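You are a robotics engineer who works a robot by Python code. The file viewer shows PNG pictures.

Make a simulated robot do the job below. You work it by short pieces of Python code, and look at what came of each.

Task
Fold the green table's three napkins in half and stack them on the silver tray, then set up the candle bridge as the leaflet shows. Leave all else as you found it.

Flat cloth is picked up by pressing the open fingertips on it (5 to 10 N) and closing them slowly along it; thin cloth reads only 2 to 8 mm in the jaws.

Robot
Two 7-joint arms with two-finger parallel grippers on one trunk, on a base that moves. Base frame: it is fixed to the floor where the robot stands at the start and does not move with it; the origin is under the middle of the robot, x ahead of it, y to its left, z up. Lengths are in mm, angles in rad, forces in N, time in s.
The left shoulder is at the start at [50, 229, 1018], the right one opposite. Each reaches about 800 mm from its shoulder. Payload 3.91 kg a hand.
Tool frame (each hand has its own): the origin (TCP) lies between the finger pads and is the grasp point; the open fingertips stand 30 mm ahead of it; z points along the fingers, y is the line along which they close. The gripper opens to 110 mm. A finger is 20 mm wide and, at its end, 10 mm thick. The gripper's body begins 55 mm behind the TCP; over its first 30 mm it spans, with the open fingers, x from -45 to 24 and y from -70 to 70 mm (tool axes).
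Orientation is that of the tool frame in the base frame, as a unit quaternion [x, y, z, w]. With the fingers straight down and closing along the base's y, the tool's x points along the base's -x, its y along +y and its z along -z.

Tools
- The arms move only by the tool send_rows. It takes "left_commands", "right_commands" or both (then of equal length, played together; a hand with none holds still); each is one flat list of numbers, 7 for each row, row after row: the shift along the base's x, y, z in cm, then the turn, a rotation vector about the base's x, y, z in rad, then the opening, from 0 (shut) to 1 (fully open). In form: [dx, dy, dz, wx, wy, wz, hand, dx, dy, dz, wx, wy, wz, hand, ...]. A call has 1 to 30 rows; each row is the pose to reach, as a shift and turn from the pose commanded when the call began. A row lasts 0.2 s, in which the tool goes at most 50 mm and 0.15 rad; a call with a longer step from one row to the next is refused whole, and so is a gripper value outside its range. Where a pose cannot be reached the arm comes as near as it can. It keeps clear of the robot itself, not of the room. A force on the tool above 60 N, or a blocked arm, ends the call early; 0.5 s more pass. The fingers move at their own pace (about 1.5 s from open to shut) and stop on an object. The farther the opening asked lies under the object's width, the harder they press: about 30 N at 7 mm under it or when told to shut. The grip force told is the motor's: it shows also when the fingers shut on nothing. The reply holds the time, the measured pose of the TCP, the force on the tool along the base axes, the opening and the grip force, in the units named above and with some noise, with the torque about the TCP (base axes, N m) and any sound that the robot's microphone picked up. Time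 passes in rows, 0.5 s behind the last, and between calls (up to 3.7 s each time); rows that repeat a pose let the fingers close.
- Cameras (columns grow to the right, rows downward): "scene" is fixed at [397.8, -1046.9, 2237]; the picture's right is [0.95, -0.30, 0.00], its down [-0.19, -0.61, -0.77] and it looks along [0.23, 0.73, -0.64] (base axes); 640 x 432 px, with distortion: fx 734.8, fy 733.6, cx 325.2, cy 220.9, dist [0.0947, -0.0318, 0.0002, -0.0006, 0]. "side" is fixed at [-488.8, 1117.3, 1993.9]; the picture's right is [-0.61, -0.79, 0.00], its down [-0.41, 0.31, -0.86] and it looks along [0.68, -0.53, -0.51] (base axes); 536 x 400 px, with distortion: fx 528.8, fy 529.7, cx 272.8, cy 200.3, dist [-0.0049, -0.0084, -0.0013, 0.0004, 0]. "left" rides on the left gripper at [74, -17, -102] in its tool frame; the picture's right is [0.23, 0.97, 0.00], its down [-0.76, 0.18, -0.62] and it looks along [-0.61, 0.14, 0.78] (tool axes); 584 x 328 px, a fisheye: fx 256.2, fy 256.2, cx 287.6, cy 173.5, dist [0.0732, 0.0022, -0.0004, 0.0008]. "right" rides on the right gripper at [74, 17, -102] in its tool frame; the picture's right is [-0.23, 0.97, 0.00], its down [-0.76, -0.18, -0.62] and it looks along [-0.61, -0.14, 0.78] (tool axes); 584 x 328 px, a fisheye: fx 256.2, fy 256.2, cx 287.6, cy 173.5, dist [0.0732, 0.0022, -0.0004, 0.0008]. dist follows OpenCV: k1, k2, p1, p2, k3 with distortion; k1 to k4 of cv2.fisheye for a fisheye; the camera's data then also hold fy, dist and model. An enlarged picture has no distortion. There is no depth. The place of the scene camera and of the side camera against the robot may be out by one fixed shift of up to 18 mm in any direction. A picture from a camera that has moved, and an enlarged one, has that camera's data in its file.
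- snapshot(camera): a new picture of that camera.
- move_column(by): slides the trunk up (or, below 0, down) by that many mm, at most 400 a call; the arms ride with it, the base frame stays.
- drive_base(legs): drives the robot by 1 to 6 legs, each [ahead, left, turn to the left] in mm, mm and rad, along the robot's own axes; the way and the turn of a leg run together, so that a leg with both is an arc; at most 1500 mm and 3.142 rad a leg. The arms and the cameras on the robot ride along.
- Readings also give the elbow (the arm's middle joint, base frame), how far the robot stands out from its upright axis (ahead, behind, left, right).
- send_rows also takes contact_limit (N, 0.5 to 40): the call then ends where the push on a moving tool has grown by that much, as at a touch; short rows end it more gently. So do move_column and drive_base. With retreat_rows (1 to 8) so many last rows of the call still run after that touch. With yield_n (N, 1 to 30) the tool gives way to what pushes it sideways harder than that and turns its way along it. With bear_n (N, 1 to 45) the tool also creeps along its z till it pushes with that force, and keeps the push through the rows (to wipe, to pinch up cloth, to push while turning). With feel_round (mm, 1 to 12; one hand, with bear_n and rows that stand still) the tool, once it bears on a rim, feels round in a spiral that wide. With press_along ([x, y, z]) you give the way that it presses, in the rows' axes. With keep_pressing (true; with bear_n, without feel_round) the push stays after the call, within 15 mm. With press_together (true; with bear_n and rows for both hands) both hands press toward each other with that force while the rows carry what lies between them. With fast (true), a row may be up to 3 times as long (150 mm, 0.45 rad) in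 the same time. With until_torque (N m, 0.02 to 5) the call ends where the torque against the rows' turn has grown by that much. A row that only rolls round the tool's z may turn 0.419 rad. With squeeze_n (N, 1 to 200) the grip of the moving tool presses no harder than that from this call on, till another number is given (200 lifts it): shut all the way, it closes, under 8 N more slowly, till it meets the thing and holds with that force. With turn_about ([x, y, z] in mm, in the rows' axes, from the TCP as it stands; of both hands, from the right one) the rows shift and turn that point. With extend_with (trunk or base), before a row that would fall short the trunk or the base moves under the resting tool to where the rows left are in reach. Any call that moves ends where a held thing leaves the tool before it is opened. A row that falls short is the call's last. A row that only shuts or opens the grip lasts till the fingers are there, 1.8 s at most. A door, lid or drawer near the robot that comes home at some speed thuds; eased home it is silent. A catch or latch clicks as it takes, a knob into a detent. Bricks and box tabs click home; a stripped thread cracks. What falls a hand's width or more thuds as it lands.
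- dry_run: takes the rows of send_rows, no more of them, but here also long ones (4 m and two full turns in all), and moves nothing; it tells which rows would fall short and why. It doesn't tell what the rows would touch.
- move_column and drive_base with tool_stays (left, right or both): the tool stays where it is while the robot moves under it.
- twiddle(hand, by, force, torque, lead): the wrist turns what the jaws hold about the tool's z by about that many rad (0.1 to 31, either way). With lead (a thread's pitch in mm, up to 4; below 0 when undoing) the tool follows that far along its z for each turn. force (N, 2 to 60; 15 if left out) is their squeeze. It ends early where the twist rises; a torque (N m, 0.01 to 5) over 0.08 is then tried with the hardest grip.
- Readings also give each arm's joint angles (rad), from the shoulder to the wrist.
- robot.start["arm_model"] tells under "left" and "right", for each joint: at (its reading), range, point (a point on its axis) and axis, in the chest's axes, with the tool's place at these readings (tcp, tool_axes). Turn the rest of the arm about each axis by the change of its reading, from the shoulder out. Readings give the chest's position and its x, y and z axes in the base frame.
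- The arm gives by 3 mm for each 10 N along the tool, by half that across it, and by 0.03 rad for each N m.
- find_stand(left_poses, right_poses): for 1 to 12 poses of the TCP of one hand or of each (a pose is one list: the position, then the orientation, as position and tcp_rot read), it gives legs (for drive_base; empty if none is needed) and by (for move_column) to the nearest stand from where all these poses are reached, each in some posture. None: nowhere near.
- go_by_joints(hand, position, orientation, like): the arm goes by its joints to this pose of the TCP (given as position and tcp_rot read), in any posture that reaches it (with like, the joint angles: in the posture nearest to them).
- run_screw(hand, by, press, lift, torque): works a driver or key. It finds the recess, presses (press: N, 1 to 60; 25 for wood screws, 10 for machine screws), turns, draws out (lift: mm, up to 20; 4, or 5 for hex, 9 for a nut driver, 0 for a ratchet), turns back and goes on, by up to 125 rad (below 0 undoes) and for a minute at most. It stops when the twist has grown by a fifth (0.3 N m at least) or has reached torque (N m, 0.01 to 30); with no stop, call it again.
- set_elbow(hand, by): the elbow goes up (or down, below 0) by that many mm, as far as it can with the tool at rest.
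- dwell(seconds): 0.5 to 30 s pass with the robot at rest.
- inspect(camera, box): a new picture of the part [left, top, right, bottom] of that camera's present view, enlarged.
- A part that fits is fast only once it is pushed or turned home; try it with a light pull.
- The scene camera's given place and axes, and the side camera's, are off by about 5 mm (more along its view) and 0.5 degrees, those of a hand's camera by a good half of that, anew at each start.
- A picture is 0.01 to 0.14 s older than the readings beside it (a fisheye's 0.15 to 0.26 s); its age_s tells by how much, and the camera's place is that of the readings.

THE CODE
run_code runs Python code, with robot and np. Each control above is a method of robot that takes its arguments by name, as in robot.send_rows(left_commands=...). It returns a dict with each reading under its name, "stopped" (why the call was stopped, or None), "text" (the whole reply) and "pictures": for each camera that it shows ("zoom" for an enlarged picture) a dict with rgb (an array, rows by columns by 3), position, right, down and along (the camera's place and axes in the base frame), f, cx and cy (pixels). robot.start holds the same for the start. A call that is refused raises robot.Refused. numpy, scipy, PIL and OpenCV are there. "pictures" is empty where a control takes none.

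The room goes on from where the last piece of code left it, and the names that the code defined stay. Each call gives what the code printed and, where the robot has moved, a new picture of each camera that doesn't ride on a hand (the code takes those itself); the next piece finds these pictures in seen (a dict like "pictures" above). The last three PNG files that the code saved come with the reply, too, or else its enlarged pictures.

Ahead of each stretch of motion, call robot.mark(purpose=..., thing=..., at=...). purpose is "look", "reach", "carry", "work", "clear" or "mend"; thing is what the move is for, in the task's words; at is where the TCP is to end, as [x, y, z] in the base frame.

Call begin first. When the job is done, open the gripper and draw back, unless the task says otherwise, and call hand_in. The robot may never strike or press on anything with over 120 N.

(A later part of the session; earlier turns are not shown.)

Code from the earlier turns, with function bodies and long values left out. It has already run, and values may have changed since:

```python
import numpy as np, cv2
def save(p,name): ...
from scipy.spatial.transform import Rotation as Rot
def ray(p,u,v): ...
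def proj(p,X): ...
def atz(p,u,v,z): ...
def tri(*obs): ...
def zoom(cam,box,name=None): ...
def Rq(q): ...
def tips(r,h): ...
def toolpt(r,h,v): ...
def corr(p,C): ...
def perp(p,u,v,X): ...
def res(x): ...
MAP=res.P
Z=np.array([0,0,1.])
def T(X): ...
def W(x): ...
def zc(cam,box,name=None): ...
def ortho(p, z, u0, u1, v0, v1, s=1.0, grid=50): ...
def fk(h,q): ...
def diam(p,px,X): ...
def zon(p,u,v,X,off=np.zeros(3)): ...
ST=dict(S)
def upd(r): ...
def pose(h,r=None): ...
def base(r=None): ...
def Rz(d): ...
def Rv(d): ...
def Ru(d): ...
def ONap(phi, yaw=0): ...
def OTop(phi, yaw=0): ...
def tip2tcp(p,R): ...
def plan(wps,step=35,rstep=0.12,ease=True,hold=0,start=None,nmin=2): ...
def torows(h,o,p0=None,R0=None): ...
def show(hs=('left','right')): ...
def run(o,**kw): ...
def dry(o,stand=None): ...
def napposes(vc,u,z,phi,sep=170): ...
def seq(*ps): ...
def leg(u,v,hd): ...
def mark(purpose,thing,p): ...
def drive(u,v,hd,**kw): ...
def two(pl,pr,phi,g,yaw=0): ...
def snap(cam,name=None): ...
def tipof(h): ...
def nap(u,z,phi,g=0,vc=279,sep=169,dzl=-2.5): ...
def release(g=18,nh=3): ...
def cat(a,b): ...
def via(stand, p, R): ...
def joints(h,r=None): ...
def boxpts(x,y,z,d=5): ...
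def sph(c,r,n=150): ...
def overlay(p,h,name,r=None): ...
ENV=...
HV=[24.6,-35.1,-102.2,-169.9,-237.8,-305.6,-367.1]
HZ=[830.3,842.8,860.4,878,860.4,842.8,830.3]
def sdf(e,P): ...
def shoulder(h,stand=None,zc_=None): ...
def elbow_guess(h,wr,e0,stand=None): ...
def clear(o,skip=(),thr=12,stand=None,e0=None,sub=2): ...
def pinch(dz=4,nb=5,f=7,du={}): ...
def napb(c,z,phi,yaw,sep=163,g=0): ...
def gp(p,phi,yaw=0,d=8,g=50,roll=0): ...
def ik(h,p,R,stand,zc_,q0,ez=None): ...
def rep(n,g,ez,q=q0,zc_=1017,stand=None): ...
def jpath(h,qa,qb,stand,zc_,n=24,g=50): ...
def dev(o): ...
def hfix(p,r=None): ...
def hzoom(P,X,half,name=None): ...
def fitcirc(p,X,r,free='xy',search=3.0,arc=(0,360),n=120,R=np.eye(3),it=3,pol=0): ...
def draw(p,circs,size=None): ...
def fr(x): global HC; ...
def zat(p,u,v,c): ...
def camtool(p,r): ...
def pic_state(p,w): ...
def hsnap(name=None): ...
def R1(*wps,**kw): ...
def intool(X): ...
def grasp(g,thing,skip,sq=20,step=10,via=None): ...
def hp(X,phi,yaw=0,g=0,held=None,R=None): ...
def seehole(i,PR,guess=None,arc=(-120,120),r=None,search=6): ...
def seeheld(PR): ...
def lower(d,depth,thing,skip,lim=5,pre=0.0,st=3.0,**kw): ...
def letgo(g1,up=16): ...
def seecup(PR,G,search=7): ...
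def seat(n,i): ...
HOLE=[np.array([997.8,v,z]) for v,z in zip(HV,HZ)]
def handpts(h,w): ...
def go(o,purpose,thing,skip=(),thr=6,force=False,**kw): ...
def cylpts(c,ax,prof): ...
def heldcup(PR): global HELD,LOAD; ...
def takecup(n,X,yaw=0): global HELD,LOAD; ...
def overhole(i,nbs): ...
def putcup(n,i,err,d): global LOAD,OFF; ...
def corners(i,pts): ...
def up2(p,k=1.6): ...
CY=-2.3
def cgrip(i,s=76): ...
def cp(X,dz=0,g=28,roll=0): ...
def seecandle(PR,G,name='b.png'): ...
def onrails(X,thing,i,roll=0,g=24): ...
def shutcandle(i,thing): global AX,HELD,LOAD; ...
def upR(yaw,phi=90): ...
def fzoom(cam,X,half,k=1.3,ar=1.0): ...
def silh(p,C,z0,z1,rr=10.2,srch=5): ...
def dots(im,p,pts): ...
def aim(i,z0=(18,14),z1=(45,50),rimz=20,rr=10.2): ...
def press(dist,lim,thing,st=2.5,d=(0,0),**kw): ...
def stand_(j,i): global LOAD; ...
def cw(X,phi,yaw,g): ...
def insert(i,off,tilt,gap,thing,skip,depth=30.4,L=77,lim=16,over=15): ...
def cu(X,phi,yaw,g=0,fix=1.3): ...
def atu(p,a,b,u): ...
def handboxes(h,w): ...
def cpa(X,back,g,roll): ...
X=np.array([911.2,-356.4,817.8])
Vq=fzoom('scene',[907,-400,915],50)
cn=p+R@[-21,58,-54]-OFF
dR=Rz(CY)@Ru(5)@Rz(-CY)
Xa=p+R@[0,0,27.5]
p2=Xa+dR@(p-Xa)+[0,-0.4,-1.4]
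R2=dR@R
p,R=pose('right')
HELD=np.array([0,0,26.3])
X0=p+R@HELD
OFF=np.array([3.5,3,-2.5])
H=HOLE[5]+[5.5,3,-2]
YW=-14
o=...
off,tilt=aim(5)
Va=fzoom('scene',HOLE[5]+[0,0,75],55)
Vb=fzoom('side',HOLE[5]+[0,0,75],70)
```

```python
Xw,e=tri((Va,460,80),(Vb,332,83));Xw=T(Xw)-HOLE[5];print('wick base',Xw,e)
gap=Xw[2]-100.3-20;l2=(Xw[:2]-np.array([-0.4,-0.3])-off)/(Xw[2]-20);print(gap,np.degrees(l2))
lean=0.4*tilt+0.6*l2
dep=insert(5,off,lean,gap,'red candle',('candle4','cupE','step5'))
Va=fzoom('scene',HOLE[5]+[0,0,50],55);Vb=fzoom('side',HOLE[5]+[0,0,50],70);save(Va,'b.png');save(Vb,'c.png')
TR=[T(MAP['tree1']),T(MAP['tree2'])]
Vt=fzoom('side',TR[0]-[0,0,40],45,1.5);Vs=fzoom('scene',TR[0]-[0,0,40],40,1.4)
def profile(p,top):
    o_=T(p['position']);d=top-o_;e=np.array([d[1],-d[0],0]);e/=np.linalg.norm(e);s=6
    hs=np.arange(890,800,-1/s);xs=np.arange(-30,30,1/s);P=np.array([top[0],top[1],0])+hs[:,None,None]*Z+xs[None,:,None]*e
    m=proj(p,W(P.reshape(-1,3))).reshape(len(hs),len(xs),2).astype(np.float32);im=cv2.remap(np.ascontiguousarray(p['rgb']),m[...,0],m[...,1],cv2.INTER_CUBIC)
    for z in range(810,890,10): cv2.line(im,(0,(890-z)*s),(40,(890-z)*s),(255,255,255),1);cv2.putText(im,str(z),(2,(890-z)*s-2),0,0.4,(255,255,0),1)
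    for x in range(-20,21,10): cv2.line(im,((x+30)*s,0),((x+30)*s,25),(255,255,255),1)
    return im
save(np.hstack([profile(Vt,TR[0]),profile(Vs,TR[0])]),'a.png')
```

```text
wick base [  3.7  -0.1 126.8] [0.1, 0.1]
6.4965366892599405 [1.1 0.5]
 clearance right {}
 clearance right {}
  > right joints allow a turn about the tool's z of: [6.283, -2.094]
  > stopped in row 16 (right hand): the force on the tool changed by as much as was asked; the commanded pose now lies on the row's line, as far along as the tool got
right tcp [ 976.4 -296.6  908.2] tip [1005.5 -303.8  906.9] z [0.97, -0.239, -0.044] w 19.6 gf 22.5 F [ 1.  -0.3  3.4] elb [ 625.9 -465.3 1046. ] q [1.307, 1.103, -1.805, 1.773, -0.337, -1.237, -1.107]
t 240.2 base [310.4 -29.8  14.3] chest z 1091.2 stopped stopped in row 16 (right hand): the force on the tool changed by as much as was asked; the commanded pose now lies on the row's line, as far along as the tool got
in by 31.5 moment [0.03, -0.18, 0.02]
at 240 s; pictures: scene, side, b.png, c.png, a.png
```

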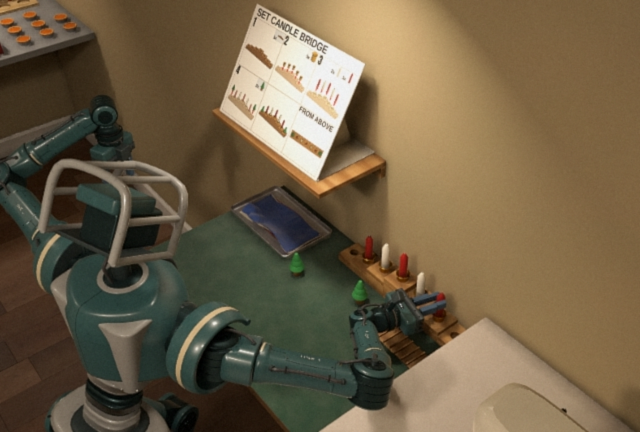

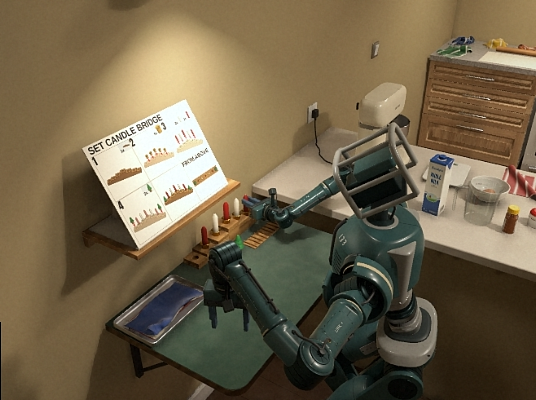

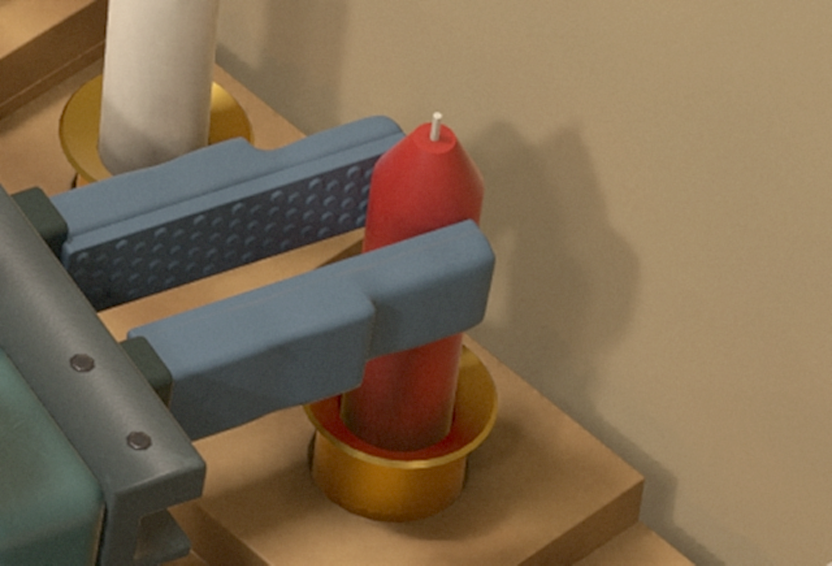

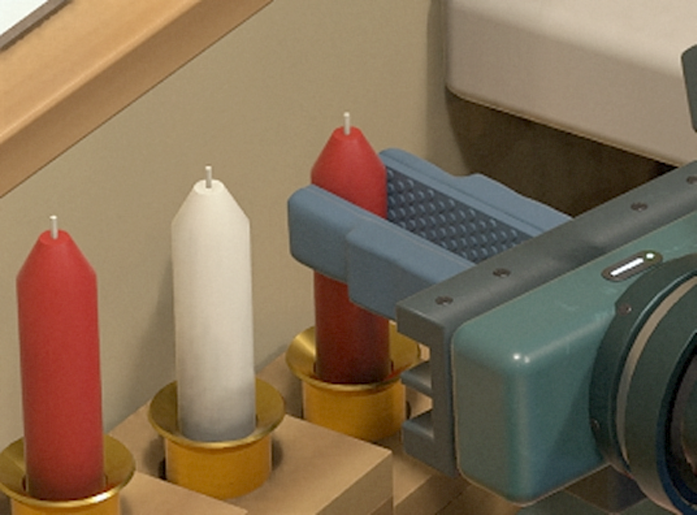

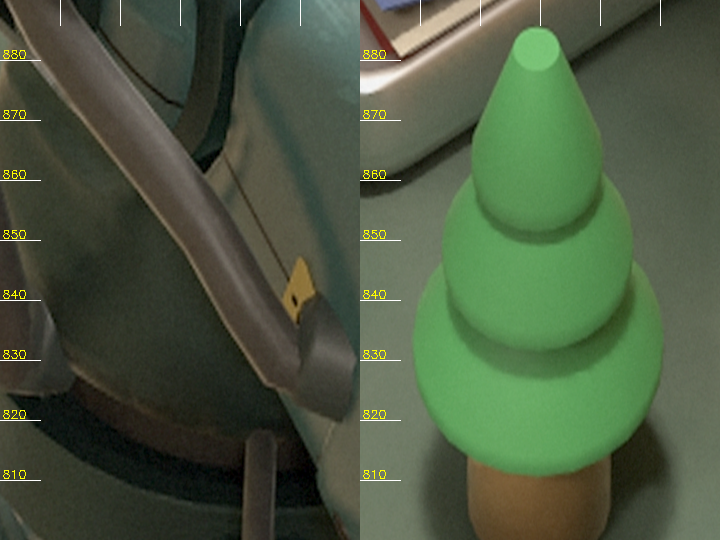

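```python
Xw,e=tri((Va,437,114),(Vb,346,113));print('wick',T(Xw)-HOLE[5],e)
stand_(4,5)
PT=45;TH_=np.array([-4.5,0,24.5]);ZR=849.3
def tp(X,yaw,g,back=0,phi=None):
    R=OTop(phi or PT,yaw);return (np.array(X,float)-R@(TH_+[0,0,back]),R,g)
def treepts(R): return cylpts(HELD,R.T@[0,0,1],[(33,4),(14.5,11),(0,15.8),(-16.3,20.7),(-25,11.8),(-34,11.8),(-43.3,11.8),(-43.3,4)])
HELD=TH_.copy();LOAD=treepts(OTop(PT))
for i,yaw in((6,-18),(6,-22),(0,0),(0,8)):
    clear({'right':[tp([997.8,HV[i],ZR+11.4],yaw,38)]},skip=('step%d'%i,'table'),thr=22)
LOAD=None
p,R=pose('right');o1={'right':[(p+[0,0,2.5],R,36)]};st={'right':o1['right'][-1]}
OFF=np.array([2,4,-3]);G=np.array([TR[1][0],TR[1][1],ZR])+OFF
o=cat(o1,R1((p-28*R[:,2]+[0,0,6],R,36),cw([925,-255,918],72,-8,40),tp(G+[-32,-45,48],-2,46,phi=52),tp(G,0,46,back=36),step=30,rstep=0.12,start=st))
print(len(o['right']))
r=go(o,'reach','tree',thr=12)
def seetree(PR,G,search=6,arc=(-125,125)):
    z=hzoom(PR,G,48);S_,r_,e,f=fitcirc(z,G-[0,0,16.3],20.7,'xy',search=search,arc=arc,it=5)
    Tp,r2,e2,f2=fitcirc(z,S_+[0,0,50],3.8,'xy',search=2.5,it=4)
    print('skirt',S_,e,f,'top-skirt',Tp-S_,e2,f2);return S_,Tp,draw(z,[(S_,20.7),(Tp,3.8),(S_+[0,0,16.3],15.8)])
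PR=hsnap('a.png');S_,Tp,im=seetree(PR,G);save(im,'b.png');print(G)
```

```text
wick [ 0.1 -0.  95.7] [0.1, 0.1]
 clearance right {('finger', 'counter'): (14.4, 0), ('body', 'counter'): (8.8, 0), ('finger', 'step5'): (10.1, 0), ('load', 'step5'): (5.8, 0), ('finger', 'cupE'): (5.3, 0), ('load', 'cupE'): (20.0, 0), ('finger', 'candle4'): (11.5, 0), ('body', 'candle4'): (9.1, 0)}
 clearance right {('finger', 'wall'): (21.2, 0), ('finger', 'counter'): (15.2, 0), ('body', 'counter'): (13.3, 0), ('finger', 'step5'): (10.1, 0), ('load', 'step5'): (5.9, 0), ('finger', 'cupE'): (5.2, 0), ('load', 'cupE'): (20.1, 0), ('finger', 'candle4'): (10.1, 0), ('body', 'candle4'): (5.6, 0)}
 clearance right {('finger', 'step1'): (10.1, 0), ('load', 'step1'): (5.7, 0), ('finger', 'cupA'): (10.4, 0), ('load', 'cupA'): (20.1, 0), ('finger', 'candle0'): (14.4, 0)}
 clearance right {('finger', 'step1'): (10.1, 0), ('load', 'step1'): (5.7, 0), ('finger', 'cupA'): (7.2, 0), ('load', 'cupA'): (20.0, 0), ('finger', 'candle0'): (13.8, 0), ('body', 'candle0'): (18.8, 0)}
13
 clearance right {('finger', 'candle4'): (6.2, 1), ('finger', 'tree2'): (12.0, 10.5)}
  > right joints allow a turn about the tool's z of: [5.934, -1.92]
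right tcp [ 863.8 -108.8  890.6] tip [ 884.7 -108.7  869.1] z [0.696, 0.003, -0.718] w 44.6 gf 0.0 F [-0.1  0.4 -0.4] elb [ 679.7 -402.1 1069. ] q [1.478, 0.852, -1.681, 2.056, 0.653, -1.398, -1.56]
t 243.3 base [310.4 -29.8  14.3] chest z 1091.4 stopped None
  pose moved since reading [-1.5  0.6 -0.2]
skirt [ 906.1 -107.1  830. ] 0.46 0.45 top-skirt [-1.8 -1.1 50. ] 0.13 0.98
[ 904.2 -108.7  846.3]
at 243 s; pictures: scene, side, a.png, b.png
```

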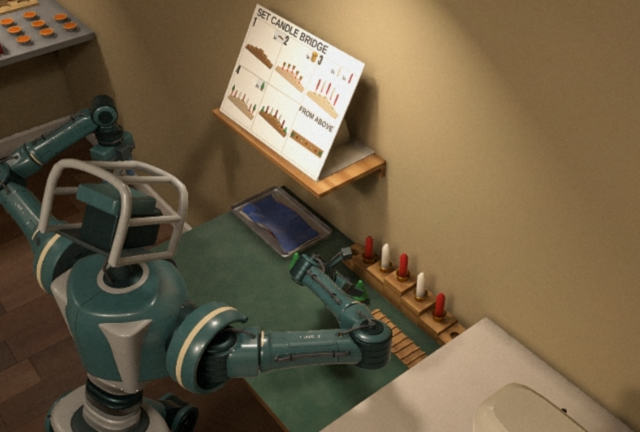

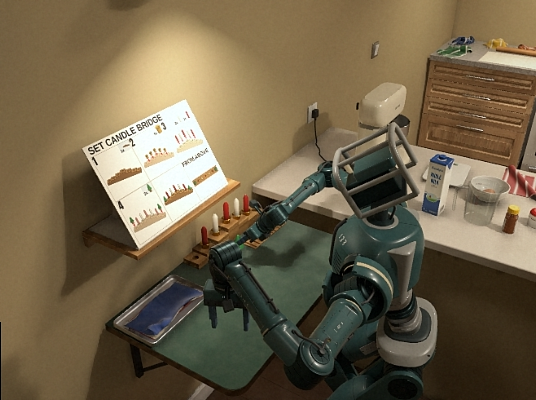

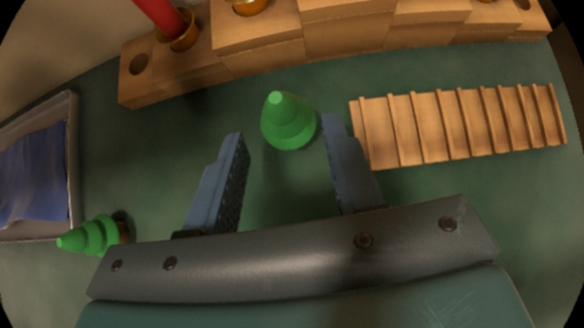

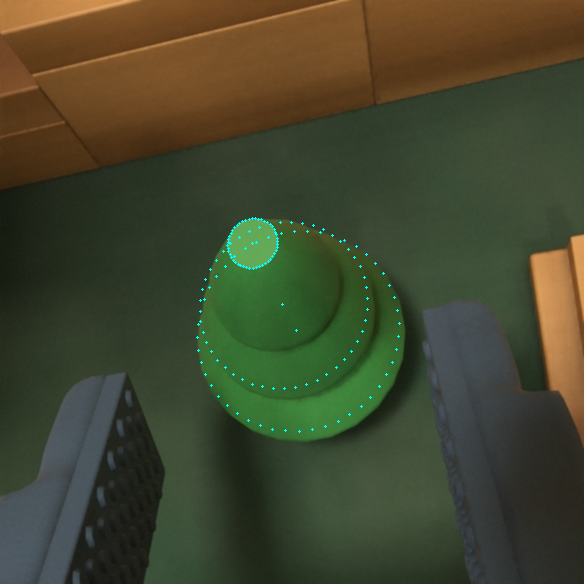

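```python
S_,Tp,im=seetree(PR,G,arc=(100,310));save(im,'b.png')
X=np.array([(S_[0]+Tp[0])/2,(S_[1]+Tp[1])/2,G[2]]);print(X)
assert np.linalg.norm((Tp-S_)[:2])<1.5
g=tp(X,0,46)
r=grasp(g,'tree',('tree2',),sq=22,step=12)
PR=hsnap('a.png');HELD=TH_.copy();p,R=pose('right')
S_,Tp,im=seetree(PR,X,search=3,arc=(130,230));save(im,'c.png')
```

```text
skirt [ 903.8 -107.9  830. ] 0.11 0.86 top-skirt [ 0.5 -0.2 50. ] 0.13 1.0
[ 904.1 -108.1  846.3]
 clearance right {}
  > right joints allow a turn about the tool's z of: [5.934, -1.92]
right tcp [ 891.6 -108.7  867.2] tip [ 912.8 -108.6  845.9] z [0.705, 0.004, -0.709] w 30.4 gf 19.7 F [ 0.4 -0.   0.1] elb [ 683.9 -394.2 1062.8] q [1.454, 0.82, -1.724, 1.937, 0.607, -1.299, -1.567]
t 245.6 base [310.4 -29.8  14.3] chest z 1091.7 stopped None
  pose moved since reading [-1.5  0.4 -0.2]
skirt [ 903.6 -108.1  830. ] 0.07 0.94 top-skirt [ 0.5 -0.6 50. ] 0.16 1.0
at 246 s; pictures: scene, side, b.png, a.png, c.png
```

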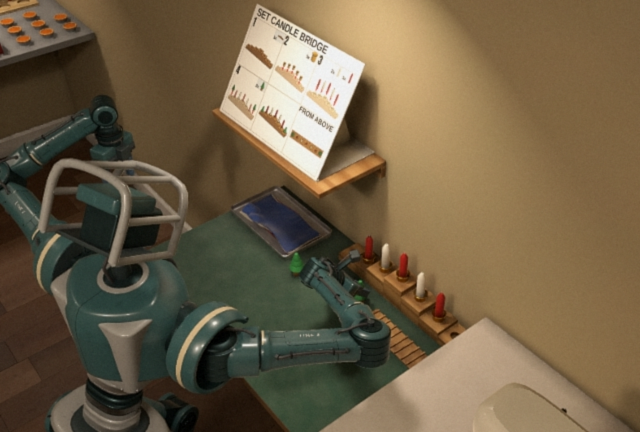

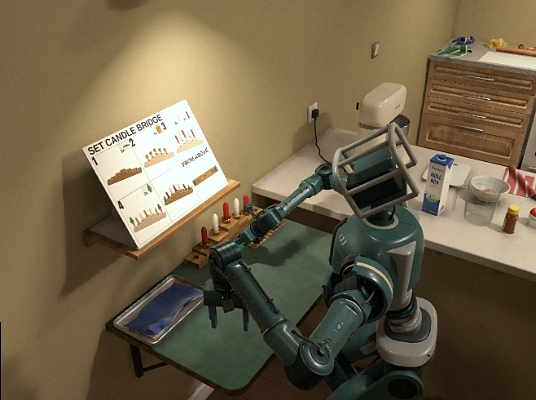

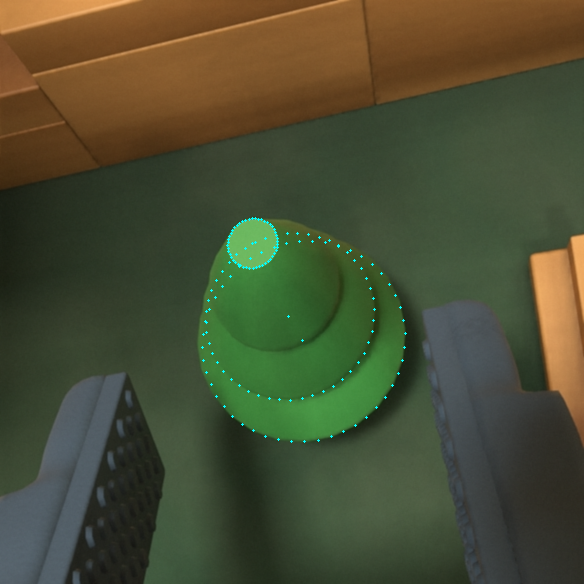

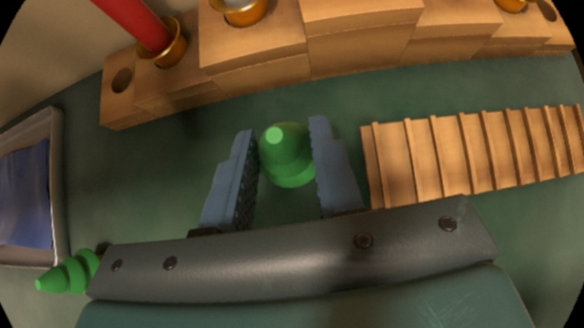

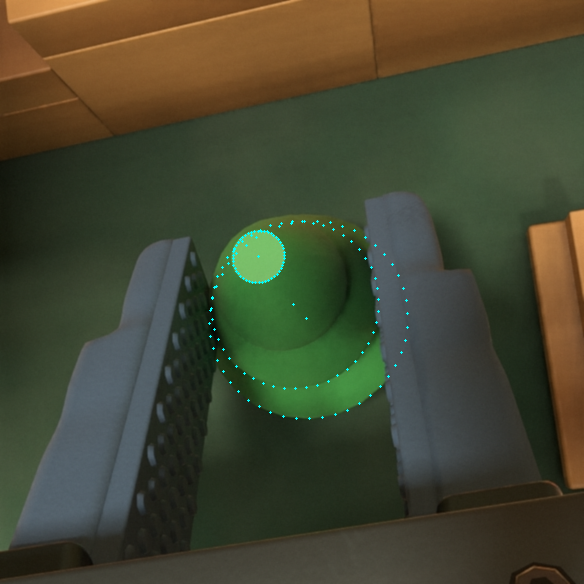

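```python
p,R=pose('right');HELD=intool(S_+[0.1,-0.1,16.3]);TOPT=intool(Tp);SKT=intool(S_);print(HELD);LOAD=treepts(R);X0=p+R@HELD
OFF=np.array([3.5,3.5,-3]);YW=-17;H=np.array([997.8,HV[6],830.3+43.3+6])+OFF
o=R1(hp(X0+[0,-3,26],PT),hp([905,-230,890],PT,-9),hp([935,-340,890],PT,YW),hp(H+[-18,1,8],PT,YW),hp(H,PT,YW),step=28)
r=go(o,'carry','tree',skip=('tree2',),thr=12)
PR=hsnap('a.png');p,R=pose('right');Xr=p+R@HELD
Zt=hzoom(PR,Xr-[0,0,20],62);S_,Tp,im=seetree(PR,Xr,search=2.5,arc=(115,215));print(Xr,S_-(p+R@SKT),Tp-(p+R@TOPT))
save(draw(Zt,[(HOLE[6]+OFF,12.65)]),'b.png');Vb=fzoom('side',HOLE[6]+[0,0,25],45,1.5);save(draw(Vb,[(HOLE[6],12.65)]),'c.png')
```

```text
[-5.  -0.1 24.2]
 clearance right {('load', 'table'): (10.3, 0), ('load', 'step5'): (9.2, 10.5), ('load', 'step6'): (6.0, 13)}
  > right joints allow a turn about the tool's z of: [6.283, -1.222]
right tcp [ 990.4 -358.6  897.7] tip [1010.6 -364.9  876.4] z [0.673, -0.21, -0.709] w 30.4 gf 20.1 F [-0.1 -0.3 -0.1] elb [ 614.  -479.9 1082.1] q [1.529, 1.182, -1.698, 1.578, 0.817, -1.019, -1.923]
t 248.8 base [310.4 -29.8  14.3] chest z 1090.8 stopped None
skirt [1002.3 -361.8  860.4] 0.09 0.9 top-skirt [ 0.1 -0.6 50. ] 0.14 0.9
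[1002.  -361.9  876.7] [ 0.3 -0.   0. ] [ 0. -0. -0.]
at 249 s; pictures: scene, side, a.png, b.png, c.png
```

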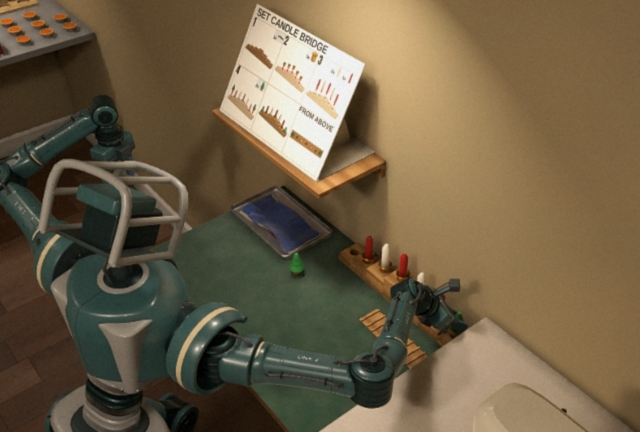

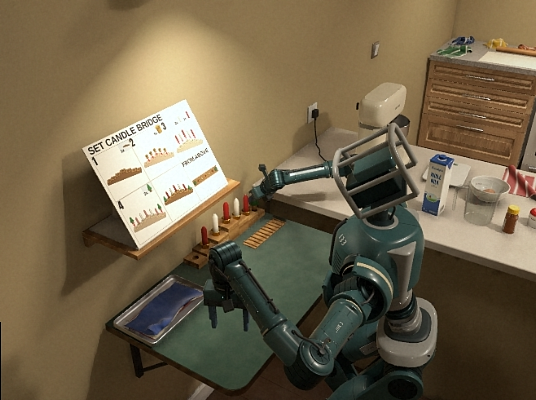

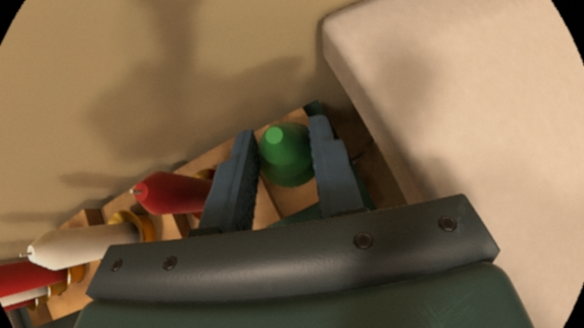

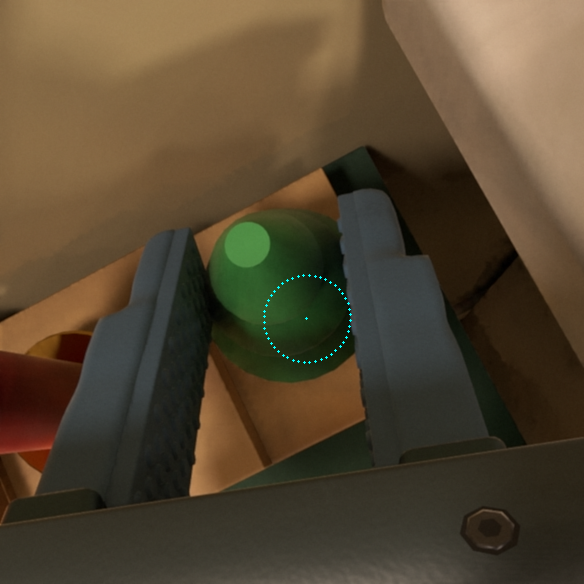

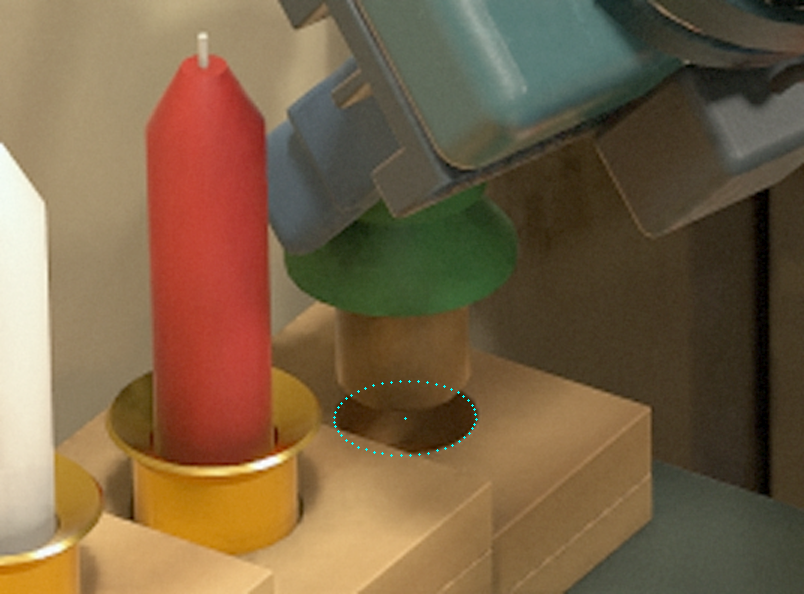

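```python
for dz in(-2,-3,-4):
    c1=T(atz(Zt,322,168,830.3+dz));c2=T(atz(Zt,272,461,830.3+dz));c3=T(atz(Zt,264,466,842.8+dz))
    print(dz,c1,c2,c3,'centre - tree',((c1+c2)/2-Xr)[:2])
print('side: step corner',T(atz(Vb,651,407,830.3)),T(atz(Vb,490,482,842.8)),'hole',T(atz(Vb,406,418,830.3)))
print('trunk bottom z',zon(Vb,403,376,W(HOLE[6])),'skirt',zon(Vb,401,253,W(HOLE[6])))
Va=fzoom('scene',HOLE[6]+[0,0,22],35,1.4);save(draw(Va,[(HOLE[6],12.65)]),'a.png')
```

```text
-2 [1038.8 -385.8  828.3] [ 969.  -334.7  828.3] [ 968.6 -334.6  840.8] centre - tree [1.8 1.6]
-3 [1039.2 -385.9  827.3] [ 969.  -334.6  827.3] [ 968.6 -334.4  839.8] centre - tree [2.  1.6]
-4 [1039.5 -386.   826.3] [ 969.  -334.4  826.3] [ 968.6 -334.2  838.8] centre - tree [2.2 1.7]
side: step corner [ 962.2 -391.3  830.3] [ 961.7 -338.1  842.8] hole [ 997.5 -365.2  830.3]
trunk bottom z 838.9676664823501 skirt 864.4862518086686
at 249 s; pictures: a.png
```

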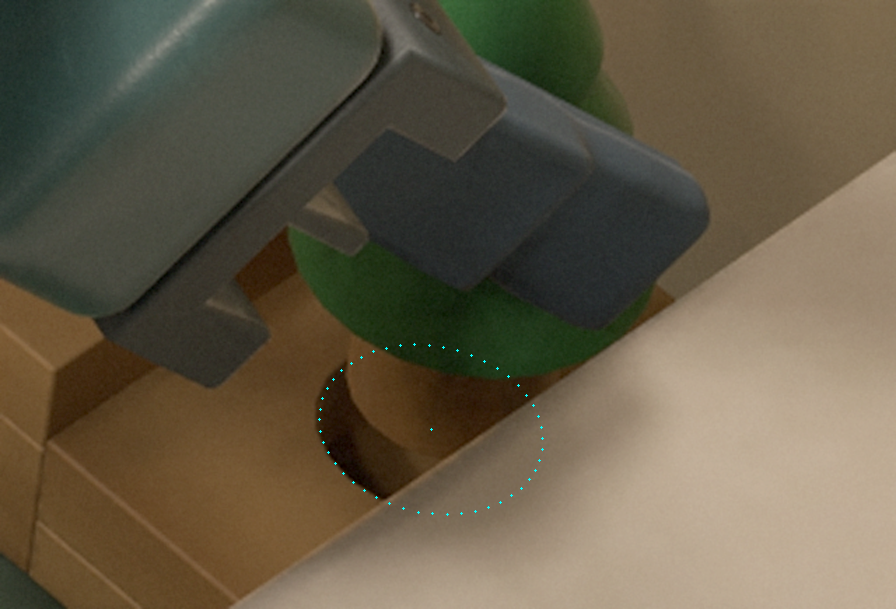

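```python
Zt2=up2(hzoom(PR,Xr+[0,20,-25],75),1.5)
def wire(p,off):
    im=np.ascontiguousarray(p['rgb']).copy()
    for i in(5,6):
        v0,v1=(-338.3,-391.4) if i==6 else(-271.5,-338.3)
        C=[np.array([u,v,HZ[i]])+off for u,v in((962.2,v0),(1033,v0),(1033,v1),(962.2,v1))]
        for a,b_ in zip(C,C[1:]+C[:1]): im=dots(im,p,[a+(b_-a)*t for t in np.linspace(0,1,14)])
    q=dict(p);q['rgb']=im;return q
save(draw(wire(Zt2,np.array([6.5,4.5,-3])),[(S_,20.7),(Tp,3.8),(HOLE[5]+[6.5,4.5,17],18.7)]),'a.png')
Va=fzoom('scene',HOLE[6]+[0,0,45],50,1.4);Vb=fzoom('side',HOLE[6]+[0,0,45],55,1.5)
cs=lambda d:[(HOLE[6]+d+[0,0,h],r_) for h,r_ in((7.5,11.7),(34,20.7),(50.3,15.8),(83.5,3.8))]
save(draw(Va,cs(np.zeros(3))+[(HOLE[6],12.65)]),'b.png');save(draw(Vb,cs(np.zeros(3))+[(HOLE[6],12.65)]),'c.png')
print(T(PR['position']))
```

```text
[ 967.  -370.9 1019.5]
at 249 s; pictures: a.png, b.png, c.png
```

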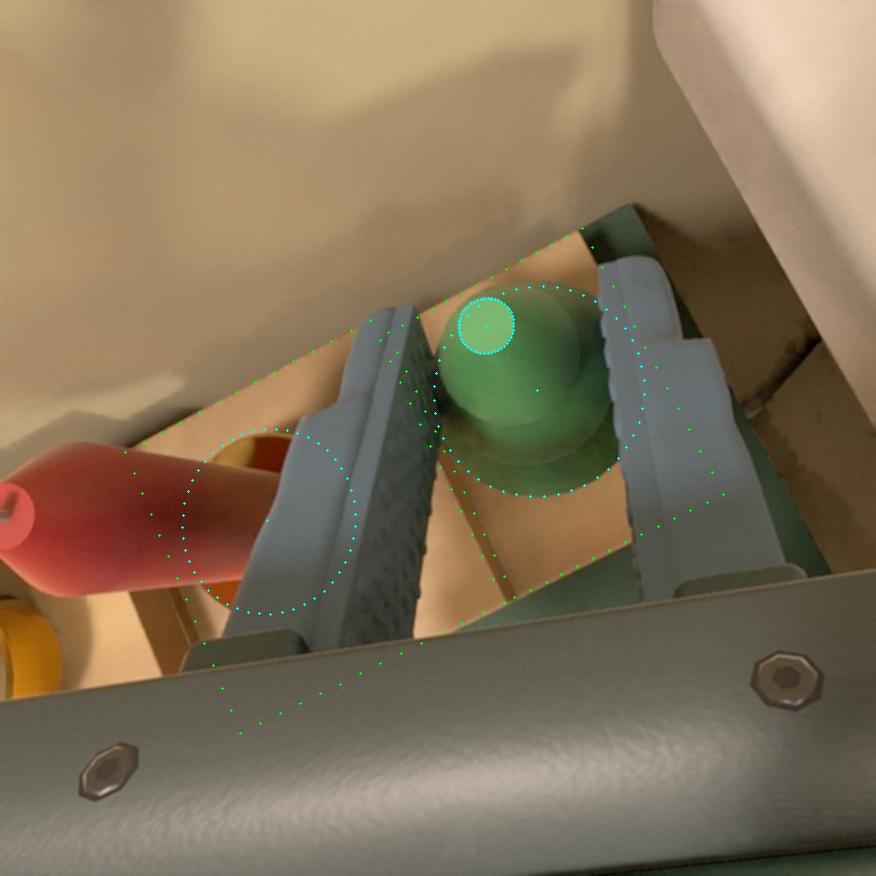

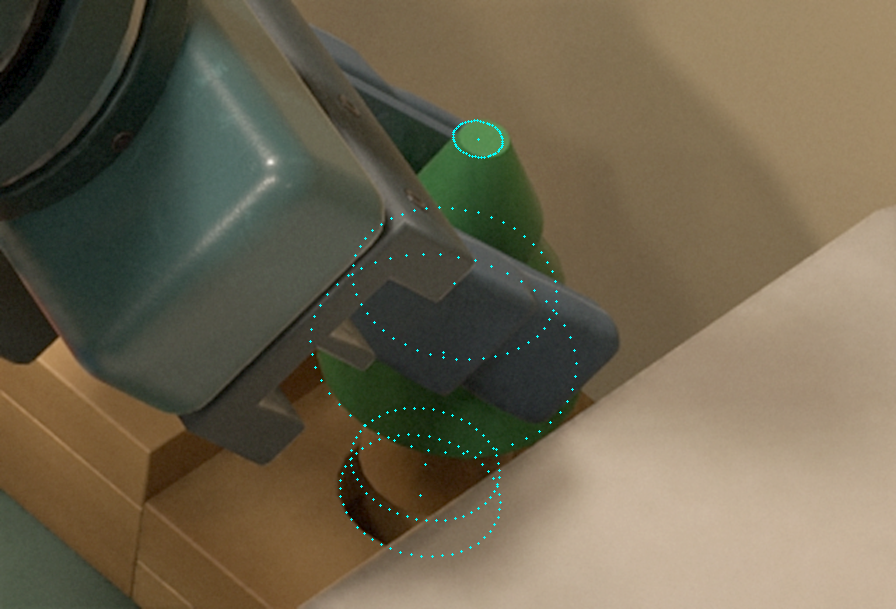

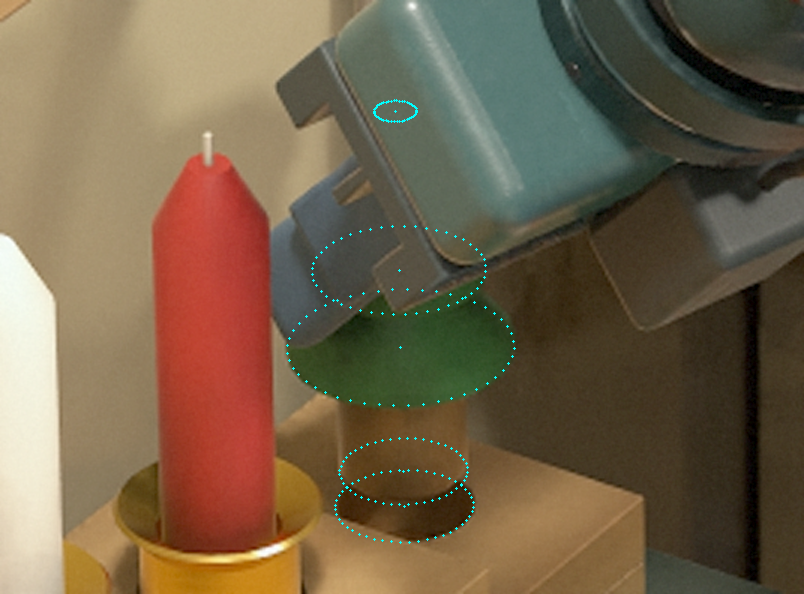

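```python
z0=pose('right')[0][2]
lower([-0.2,0.9],7.5+13+3.5,'tree',('tree2','step6'),lim=6,pre=1.0)
print('in by',z0-pose('right')[0][2]-7.5)
Va=fzoom('scene',HOLE[6]+[0,0,35],45,1.4);Vb=fzoom('side',HOLE[6]+[0,0,35],50,1.5)
dz=z0-pose('right')[0][2];save(draw(Va,cs(-dz*Z)[1:]+[(HOLE[6],12.65)]),'b.png');save(draw(Vb,cs(-dz*Z)[1:]+[(HOLE[6],12.65)]),'c.png')
```

```text
clearance right {('load', 'step5'): (4.8, 8), ('finger', 'step5'): (5.6, 9)}
  > right joints allow a turn about the tool's z of: [6.283, -1.222]
right tcp [ 989.8 -357.4  877.3] tip [1010.  -363.7  856.1] z [0.676, -0.21, -0.706] w 30.4 gf 19.8 F [-1.1 -0.6  5. ] elb [ 615.9 -477.5 1076.1] q [1.484, 1.171, -1.707, 1.566, 0.775, -0.983, -1.874]
t 251.1 base [310.3 -29.8  14.3] chest z 1090.7 stopped None
went down 20.2 moment [-0.01, -0.04, 0.01]
in by 12.674125961796562
at 251 s; pictures: scene, side, b.png, c.png
```

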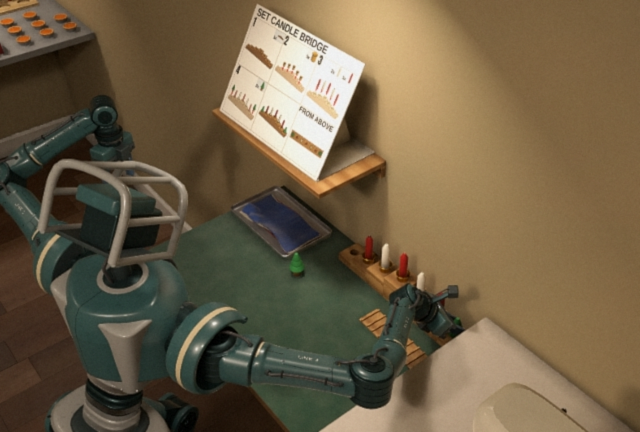

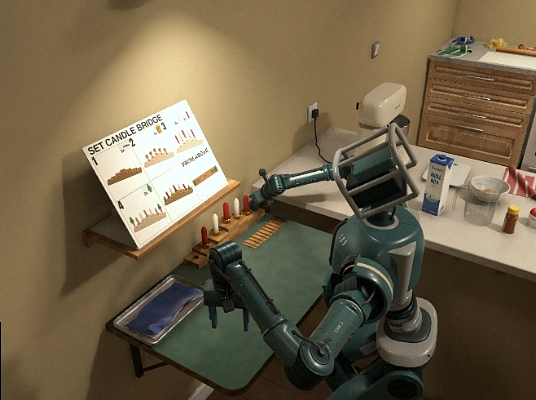

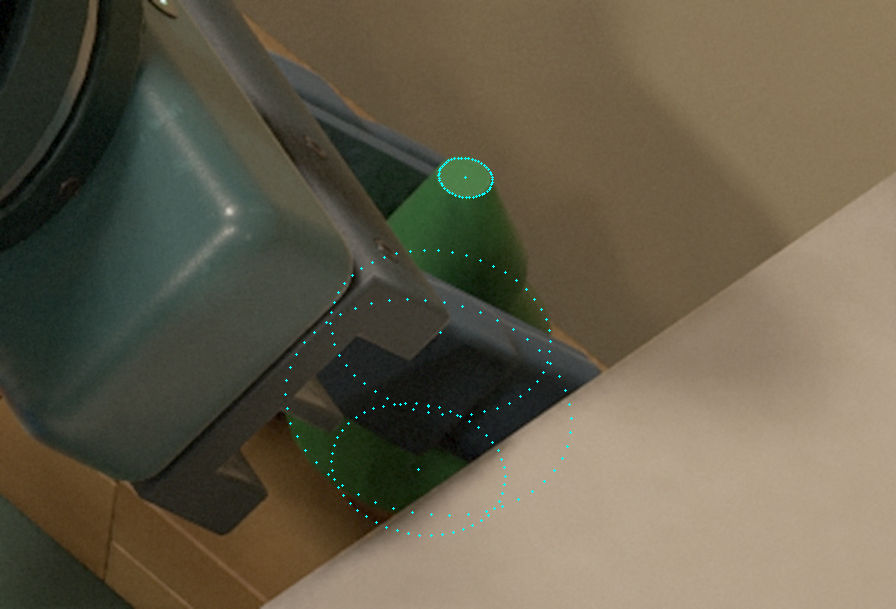

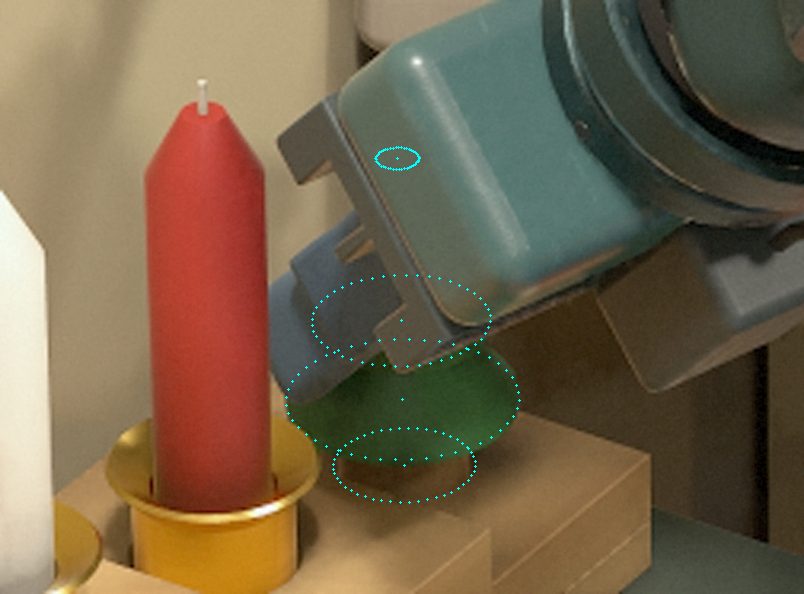

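```python
dz=press(7,6,'tree',st=1.8)
```

```text
clearance right {}
  > right joints allow a turn about the tool's z of: [6.283, -1.222]
  > stopped in row 4 (right hand): the force on the tool changed by as much as was asked; the commanded pose now lies on the row's line, as far along as the tool got
right tcp [ 990.1 -357.3  877.3] tip [1010.4 -363.6  856.1] z [0.674, -0.211, -0.708] w 30.4 gf 19.5 F [ 0.3 -0.   2.6] elb [ 615.9 -477.5 1076.1] q [1.482, 1.171, -1.703, 1.566, 0.777, -0.986, -1.88]
t 252.3 base [310.4 -29.8  14.4] chest z 1090.4 stopped stopped in row 4 (right hand): the force on the tool changed by as much as was asked; the commanded pose now lies on the row's line, as far along as the tool got
went down 0.0 moment [-0.02, 0.0, -0.02]
at 252 s; pictures: scene, side
```

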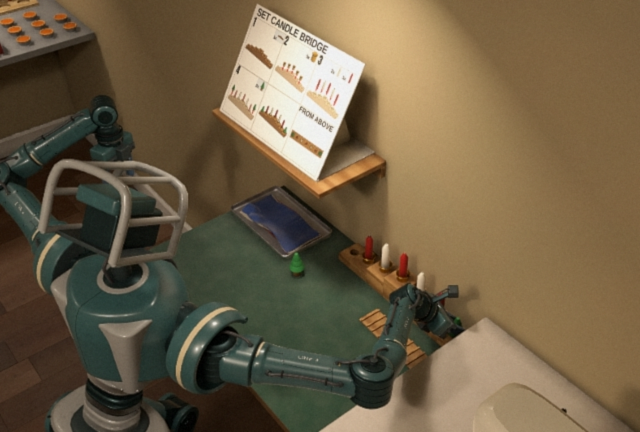

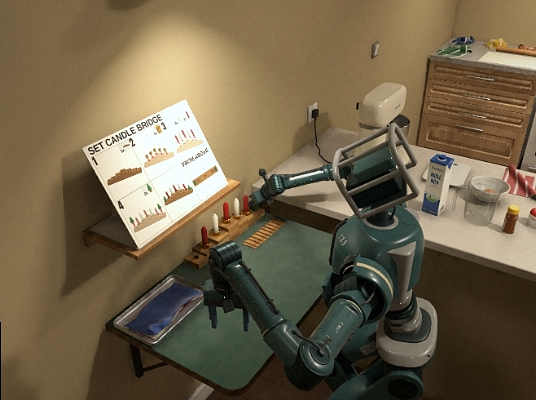

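```python
ENV['tree2']=('t',HOLE[6][:2],817.4);LOAD=None
p,R=pose('right');o1={'right':[(p+[0,0,2],R,38)]};st={'right':o1['right'][-1]}
OFF=np.array([3.5,3.5,-3]);G=np.array([TR[0][0],TR[0][1],ZR])+[0,6,-3.5];YW=8
o=cat(o1,R1((p-34*R[:,2]+[0,0,2],R,38),tp([915,-320,905],-12,44),tp([820,-90,895],0,46),tp(G,YW,46,back=36),step=34,rstep=0.12,start=st))
print(len(o['right']))
r=go(o,'reach','tree',thr=12,skip=('tree2',))
PR=hsnap('a.png');S_,Tp,im=seetree(PR,G,arc=(100,310));save(im,'b.png');print(G)
Vb=fzoom('side',HOLE[5]+[0,0,45],80,1.5);save(Vb,'c.png')
```

```text
18
 clearance right {('body', 'counter'): (8.7, 0), ('finger', 'step5'): (11.2, 0), ('finger', 'cupE'): (6.0, 0), ('finger', 'candle4'): (10.7, 0), ('body', 'candle4'): (8.1, 0), ('finger', 'tree1'): (10.2, 15.5)}
  > right joints allow a turn about the tool's z of: [4.538, -2.269]
right tcp [796.2  76.7 890. ] tip [817.2  79.5 868.7] z [0.699, 0.094, -0.709] w 46.4 gf 0.0 F [-0.2 -0.  -0.1] elb [ 722.7 -234.7 1056. ] q [1.463, 0.283, -1.672, 1.864, 0.66, -1.597, -1.414]
t 256.3 base [310.4 -29.8  14.3] chest z 1090.4 stopped None
skirt [834.6  87.1 829.5] 0.08 0.9 top-skirt [ 0.5 -0.1 50. ] 0.12 1.0
[836.1  82.2 845.8]
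at 256 s; pictures: scene, side, a.png, b.png, c.png
```

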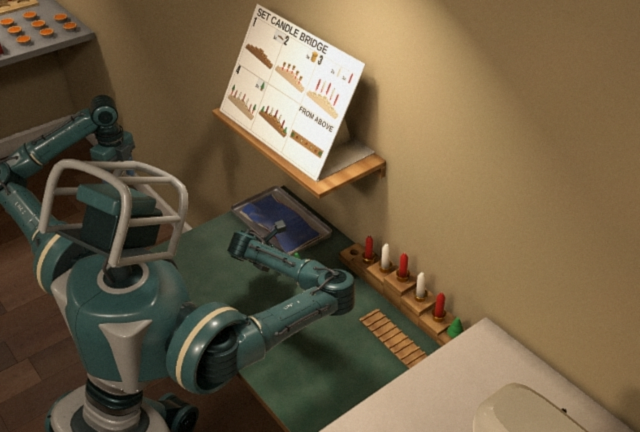

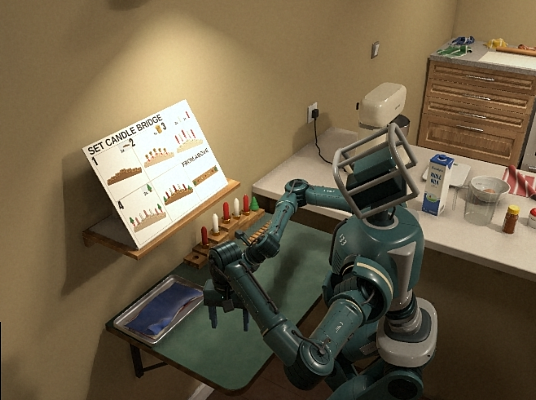

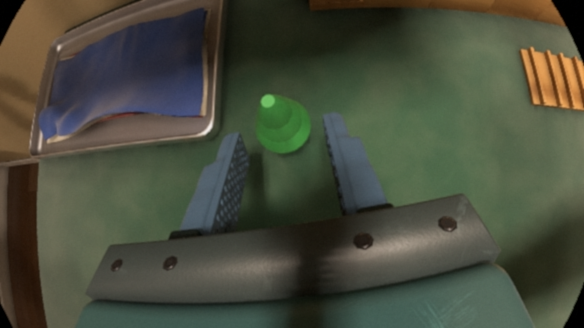

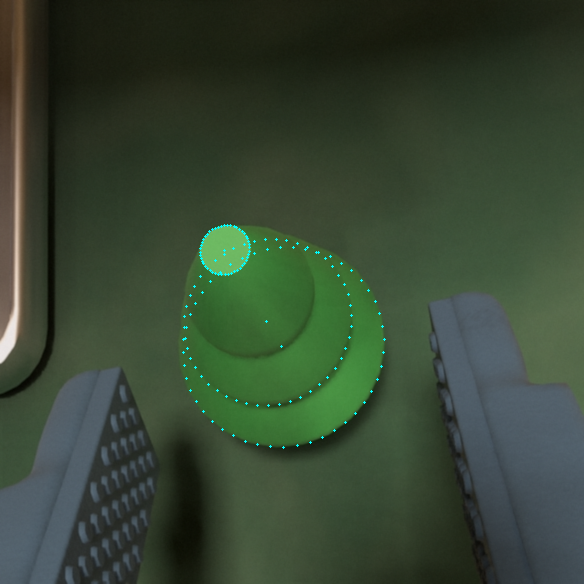

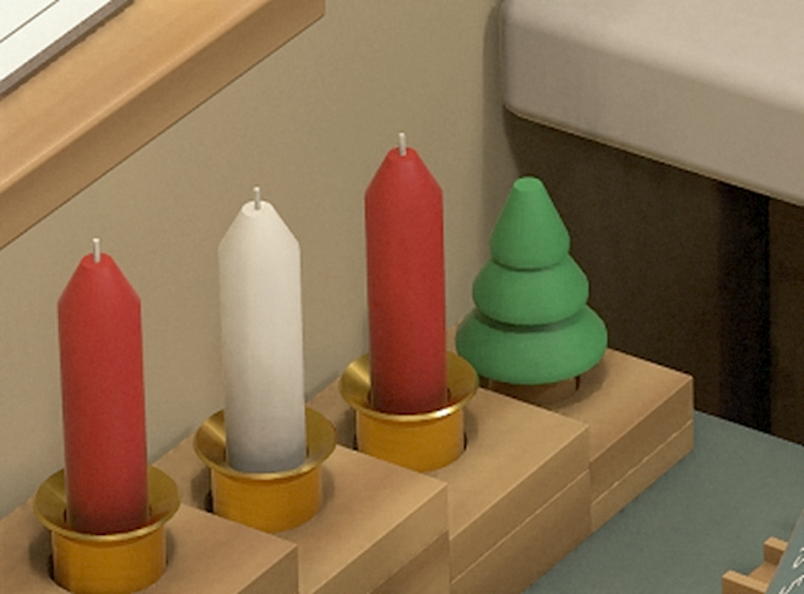

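```python
X=np.array([(S_[0]+Tp[0])/2,(S_[1]+Tp[1])/2,G[2]+0.3]);OFF=np.array([-1,10,-3.5])
r=grasp(tp(X,YW,46),'tree',('tree1',),sq=22,step=12)
assert 28<ST['right_gripper_width']<33
PR=hsnap();S_,Tp,im=seetree(PR,X,search=3,arc=(130,230))
p,R=pose('right');HELD=intool(S_+[0.1,-0.1,16.3]);print(HELD);LOAD=treepts(R);X0=p+R@HELD
OFF=np.array([0,6,-3.3]);H=np.array([997.8,HV[0],830.3+43.3+6])+OFF
o=R1(hp(X0+[3,-2,26],PT,YW),hp([915,55,890],PT,4),hp(H+[-18,2,8],PT,0),hp(H,PT,0),step=26)
r=go(o,'carry','tree',skip=('tree1',),thr=12)
Va=fzoom('scene',HOLE[0]+[0,0,40],48,1.4);Vb=fzoom('side',HOLE[0]+[0,0,40],52,1.5)
cs=lambda d:[(HOLE[0]+d+[0,0,h],r_) for h,r_ in((7.5,11.7),(34,20.7),(83.5,3.8))]
save(draw(Va,cs(np.zeros(3))+[(HOLE[0],12.65)]),'b.png');save(draw(Vb,cs(np.zeros(3))+[(HOLE[0],12.65)]),'c.png');PR=hsnap('a.png')
```

```text
clearance right {}
  > right joints allow a turn about the tool's z of: [4.538, -2.094]
right tcp [822.5  83.5 867.7] tip [843.6  86.7 846.6] z [0.702, 0.107, -0.704] w 30.5 gf 17.3 F [ 0.3 -1.   2.3] elb [ 721.5 -232.  1045.2] q [1.429, 0.274, -1.696, 1.756, 0.614, -1.496, -1.447]
t 259.2 base [310.4 -29.8  14.3] chest z 1090.4 stopped None
  pose moved since reading [-1.6  0.5 -0.1]
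skirt [835.4  85.1 829.8] 0.17 0.92 top-skirt [ 2.8 -2.5 50. ] 0.4 0.51
[-5.   1.2 25.5]
 clearance right {('load', 'table'): (9.5, 0), ('load', 'step0'): (5.9, 9)}
  > right joints allow a turn about the tool's z of: [5.76, -1.396]
right tcp [984.6  32.5 897.6] tip [1005.8   32.3  876.3] z [0.706, -0.004, -0.709] w 30.4 gf 17.9 F [-0.2 -0.3  0.2] elb [ 724.5 -238.4 1066. ] q [1.492, 0.295, -1.639, 1.246, 0.756, -1.236, -1.763]
t 261.6 base [310.4 -29.8  14.3] chest z 1090.5 stopped None
at 262 s; pictures: scene, side, b.png, c.png, a.png
```

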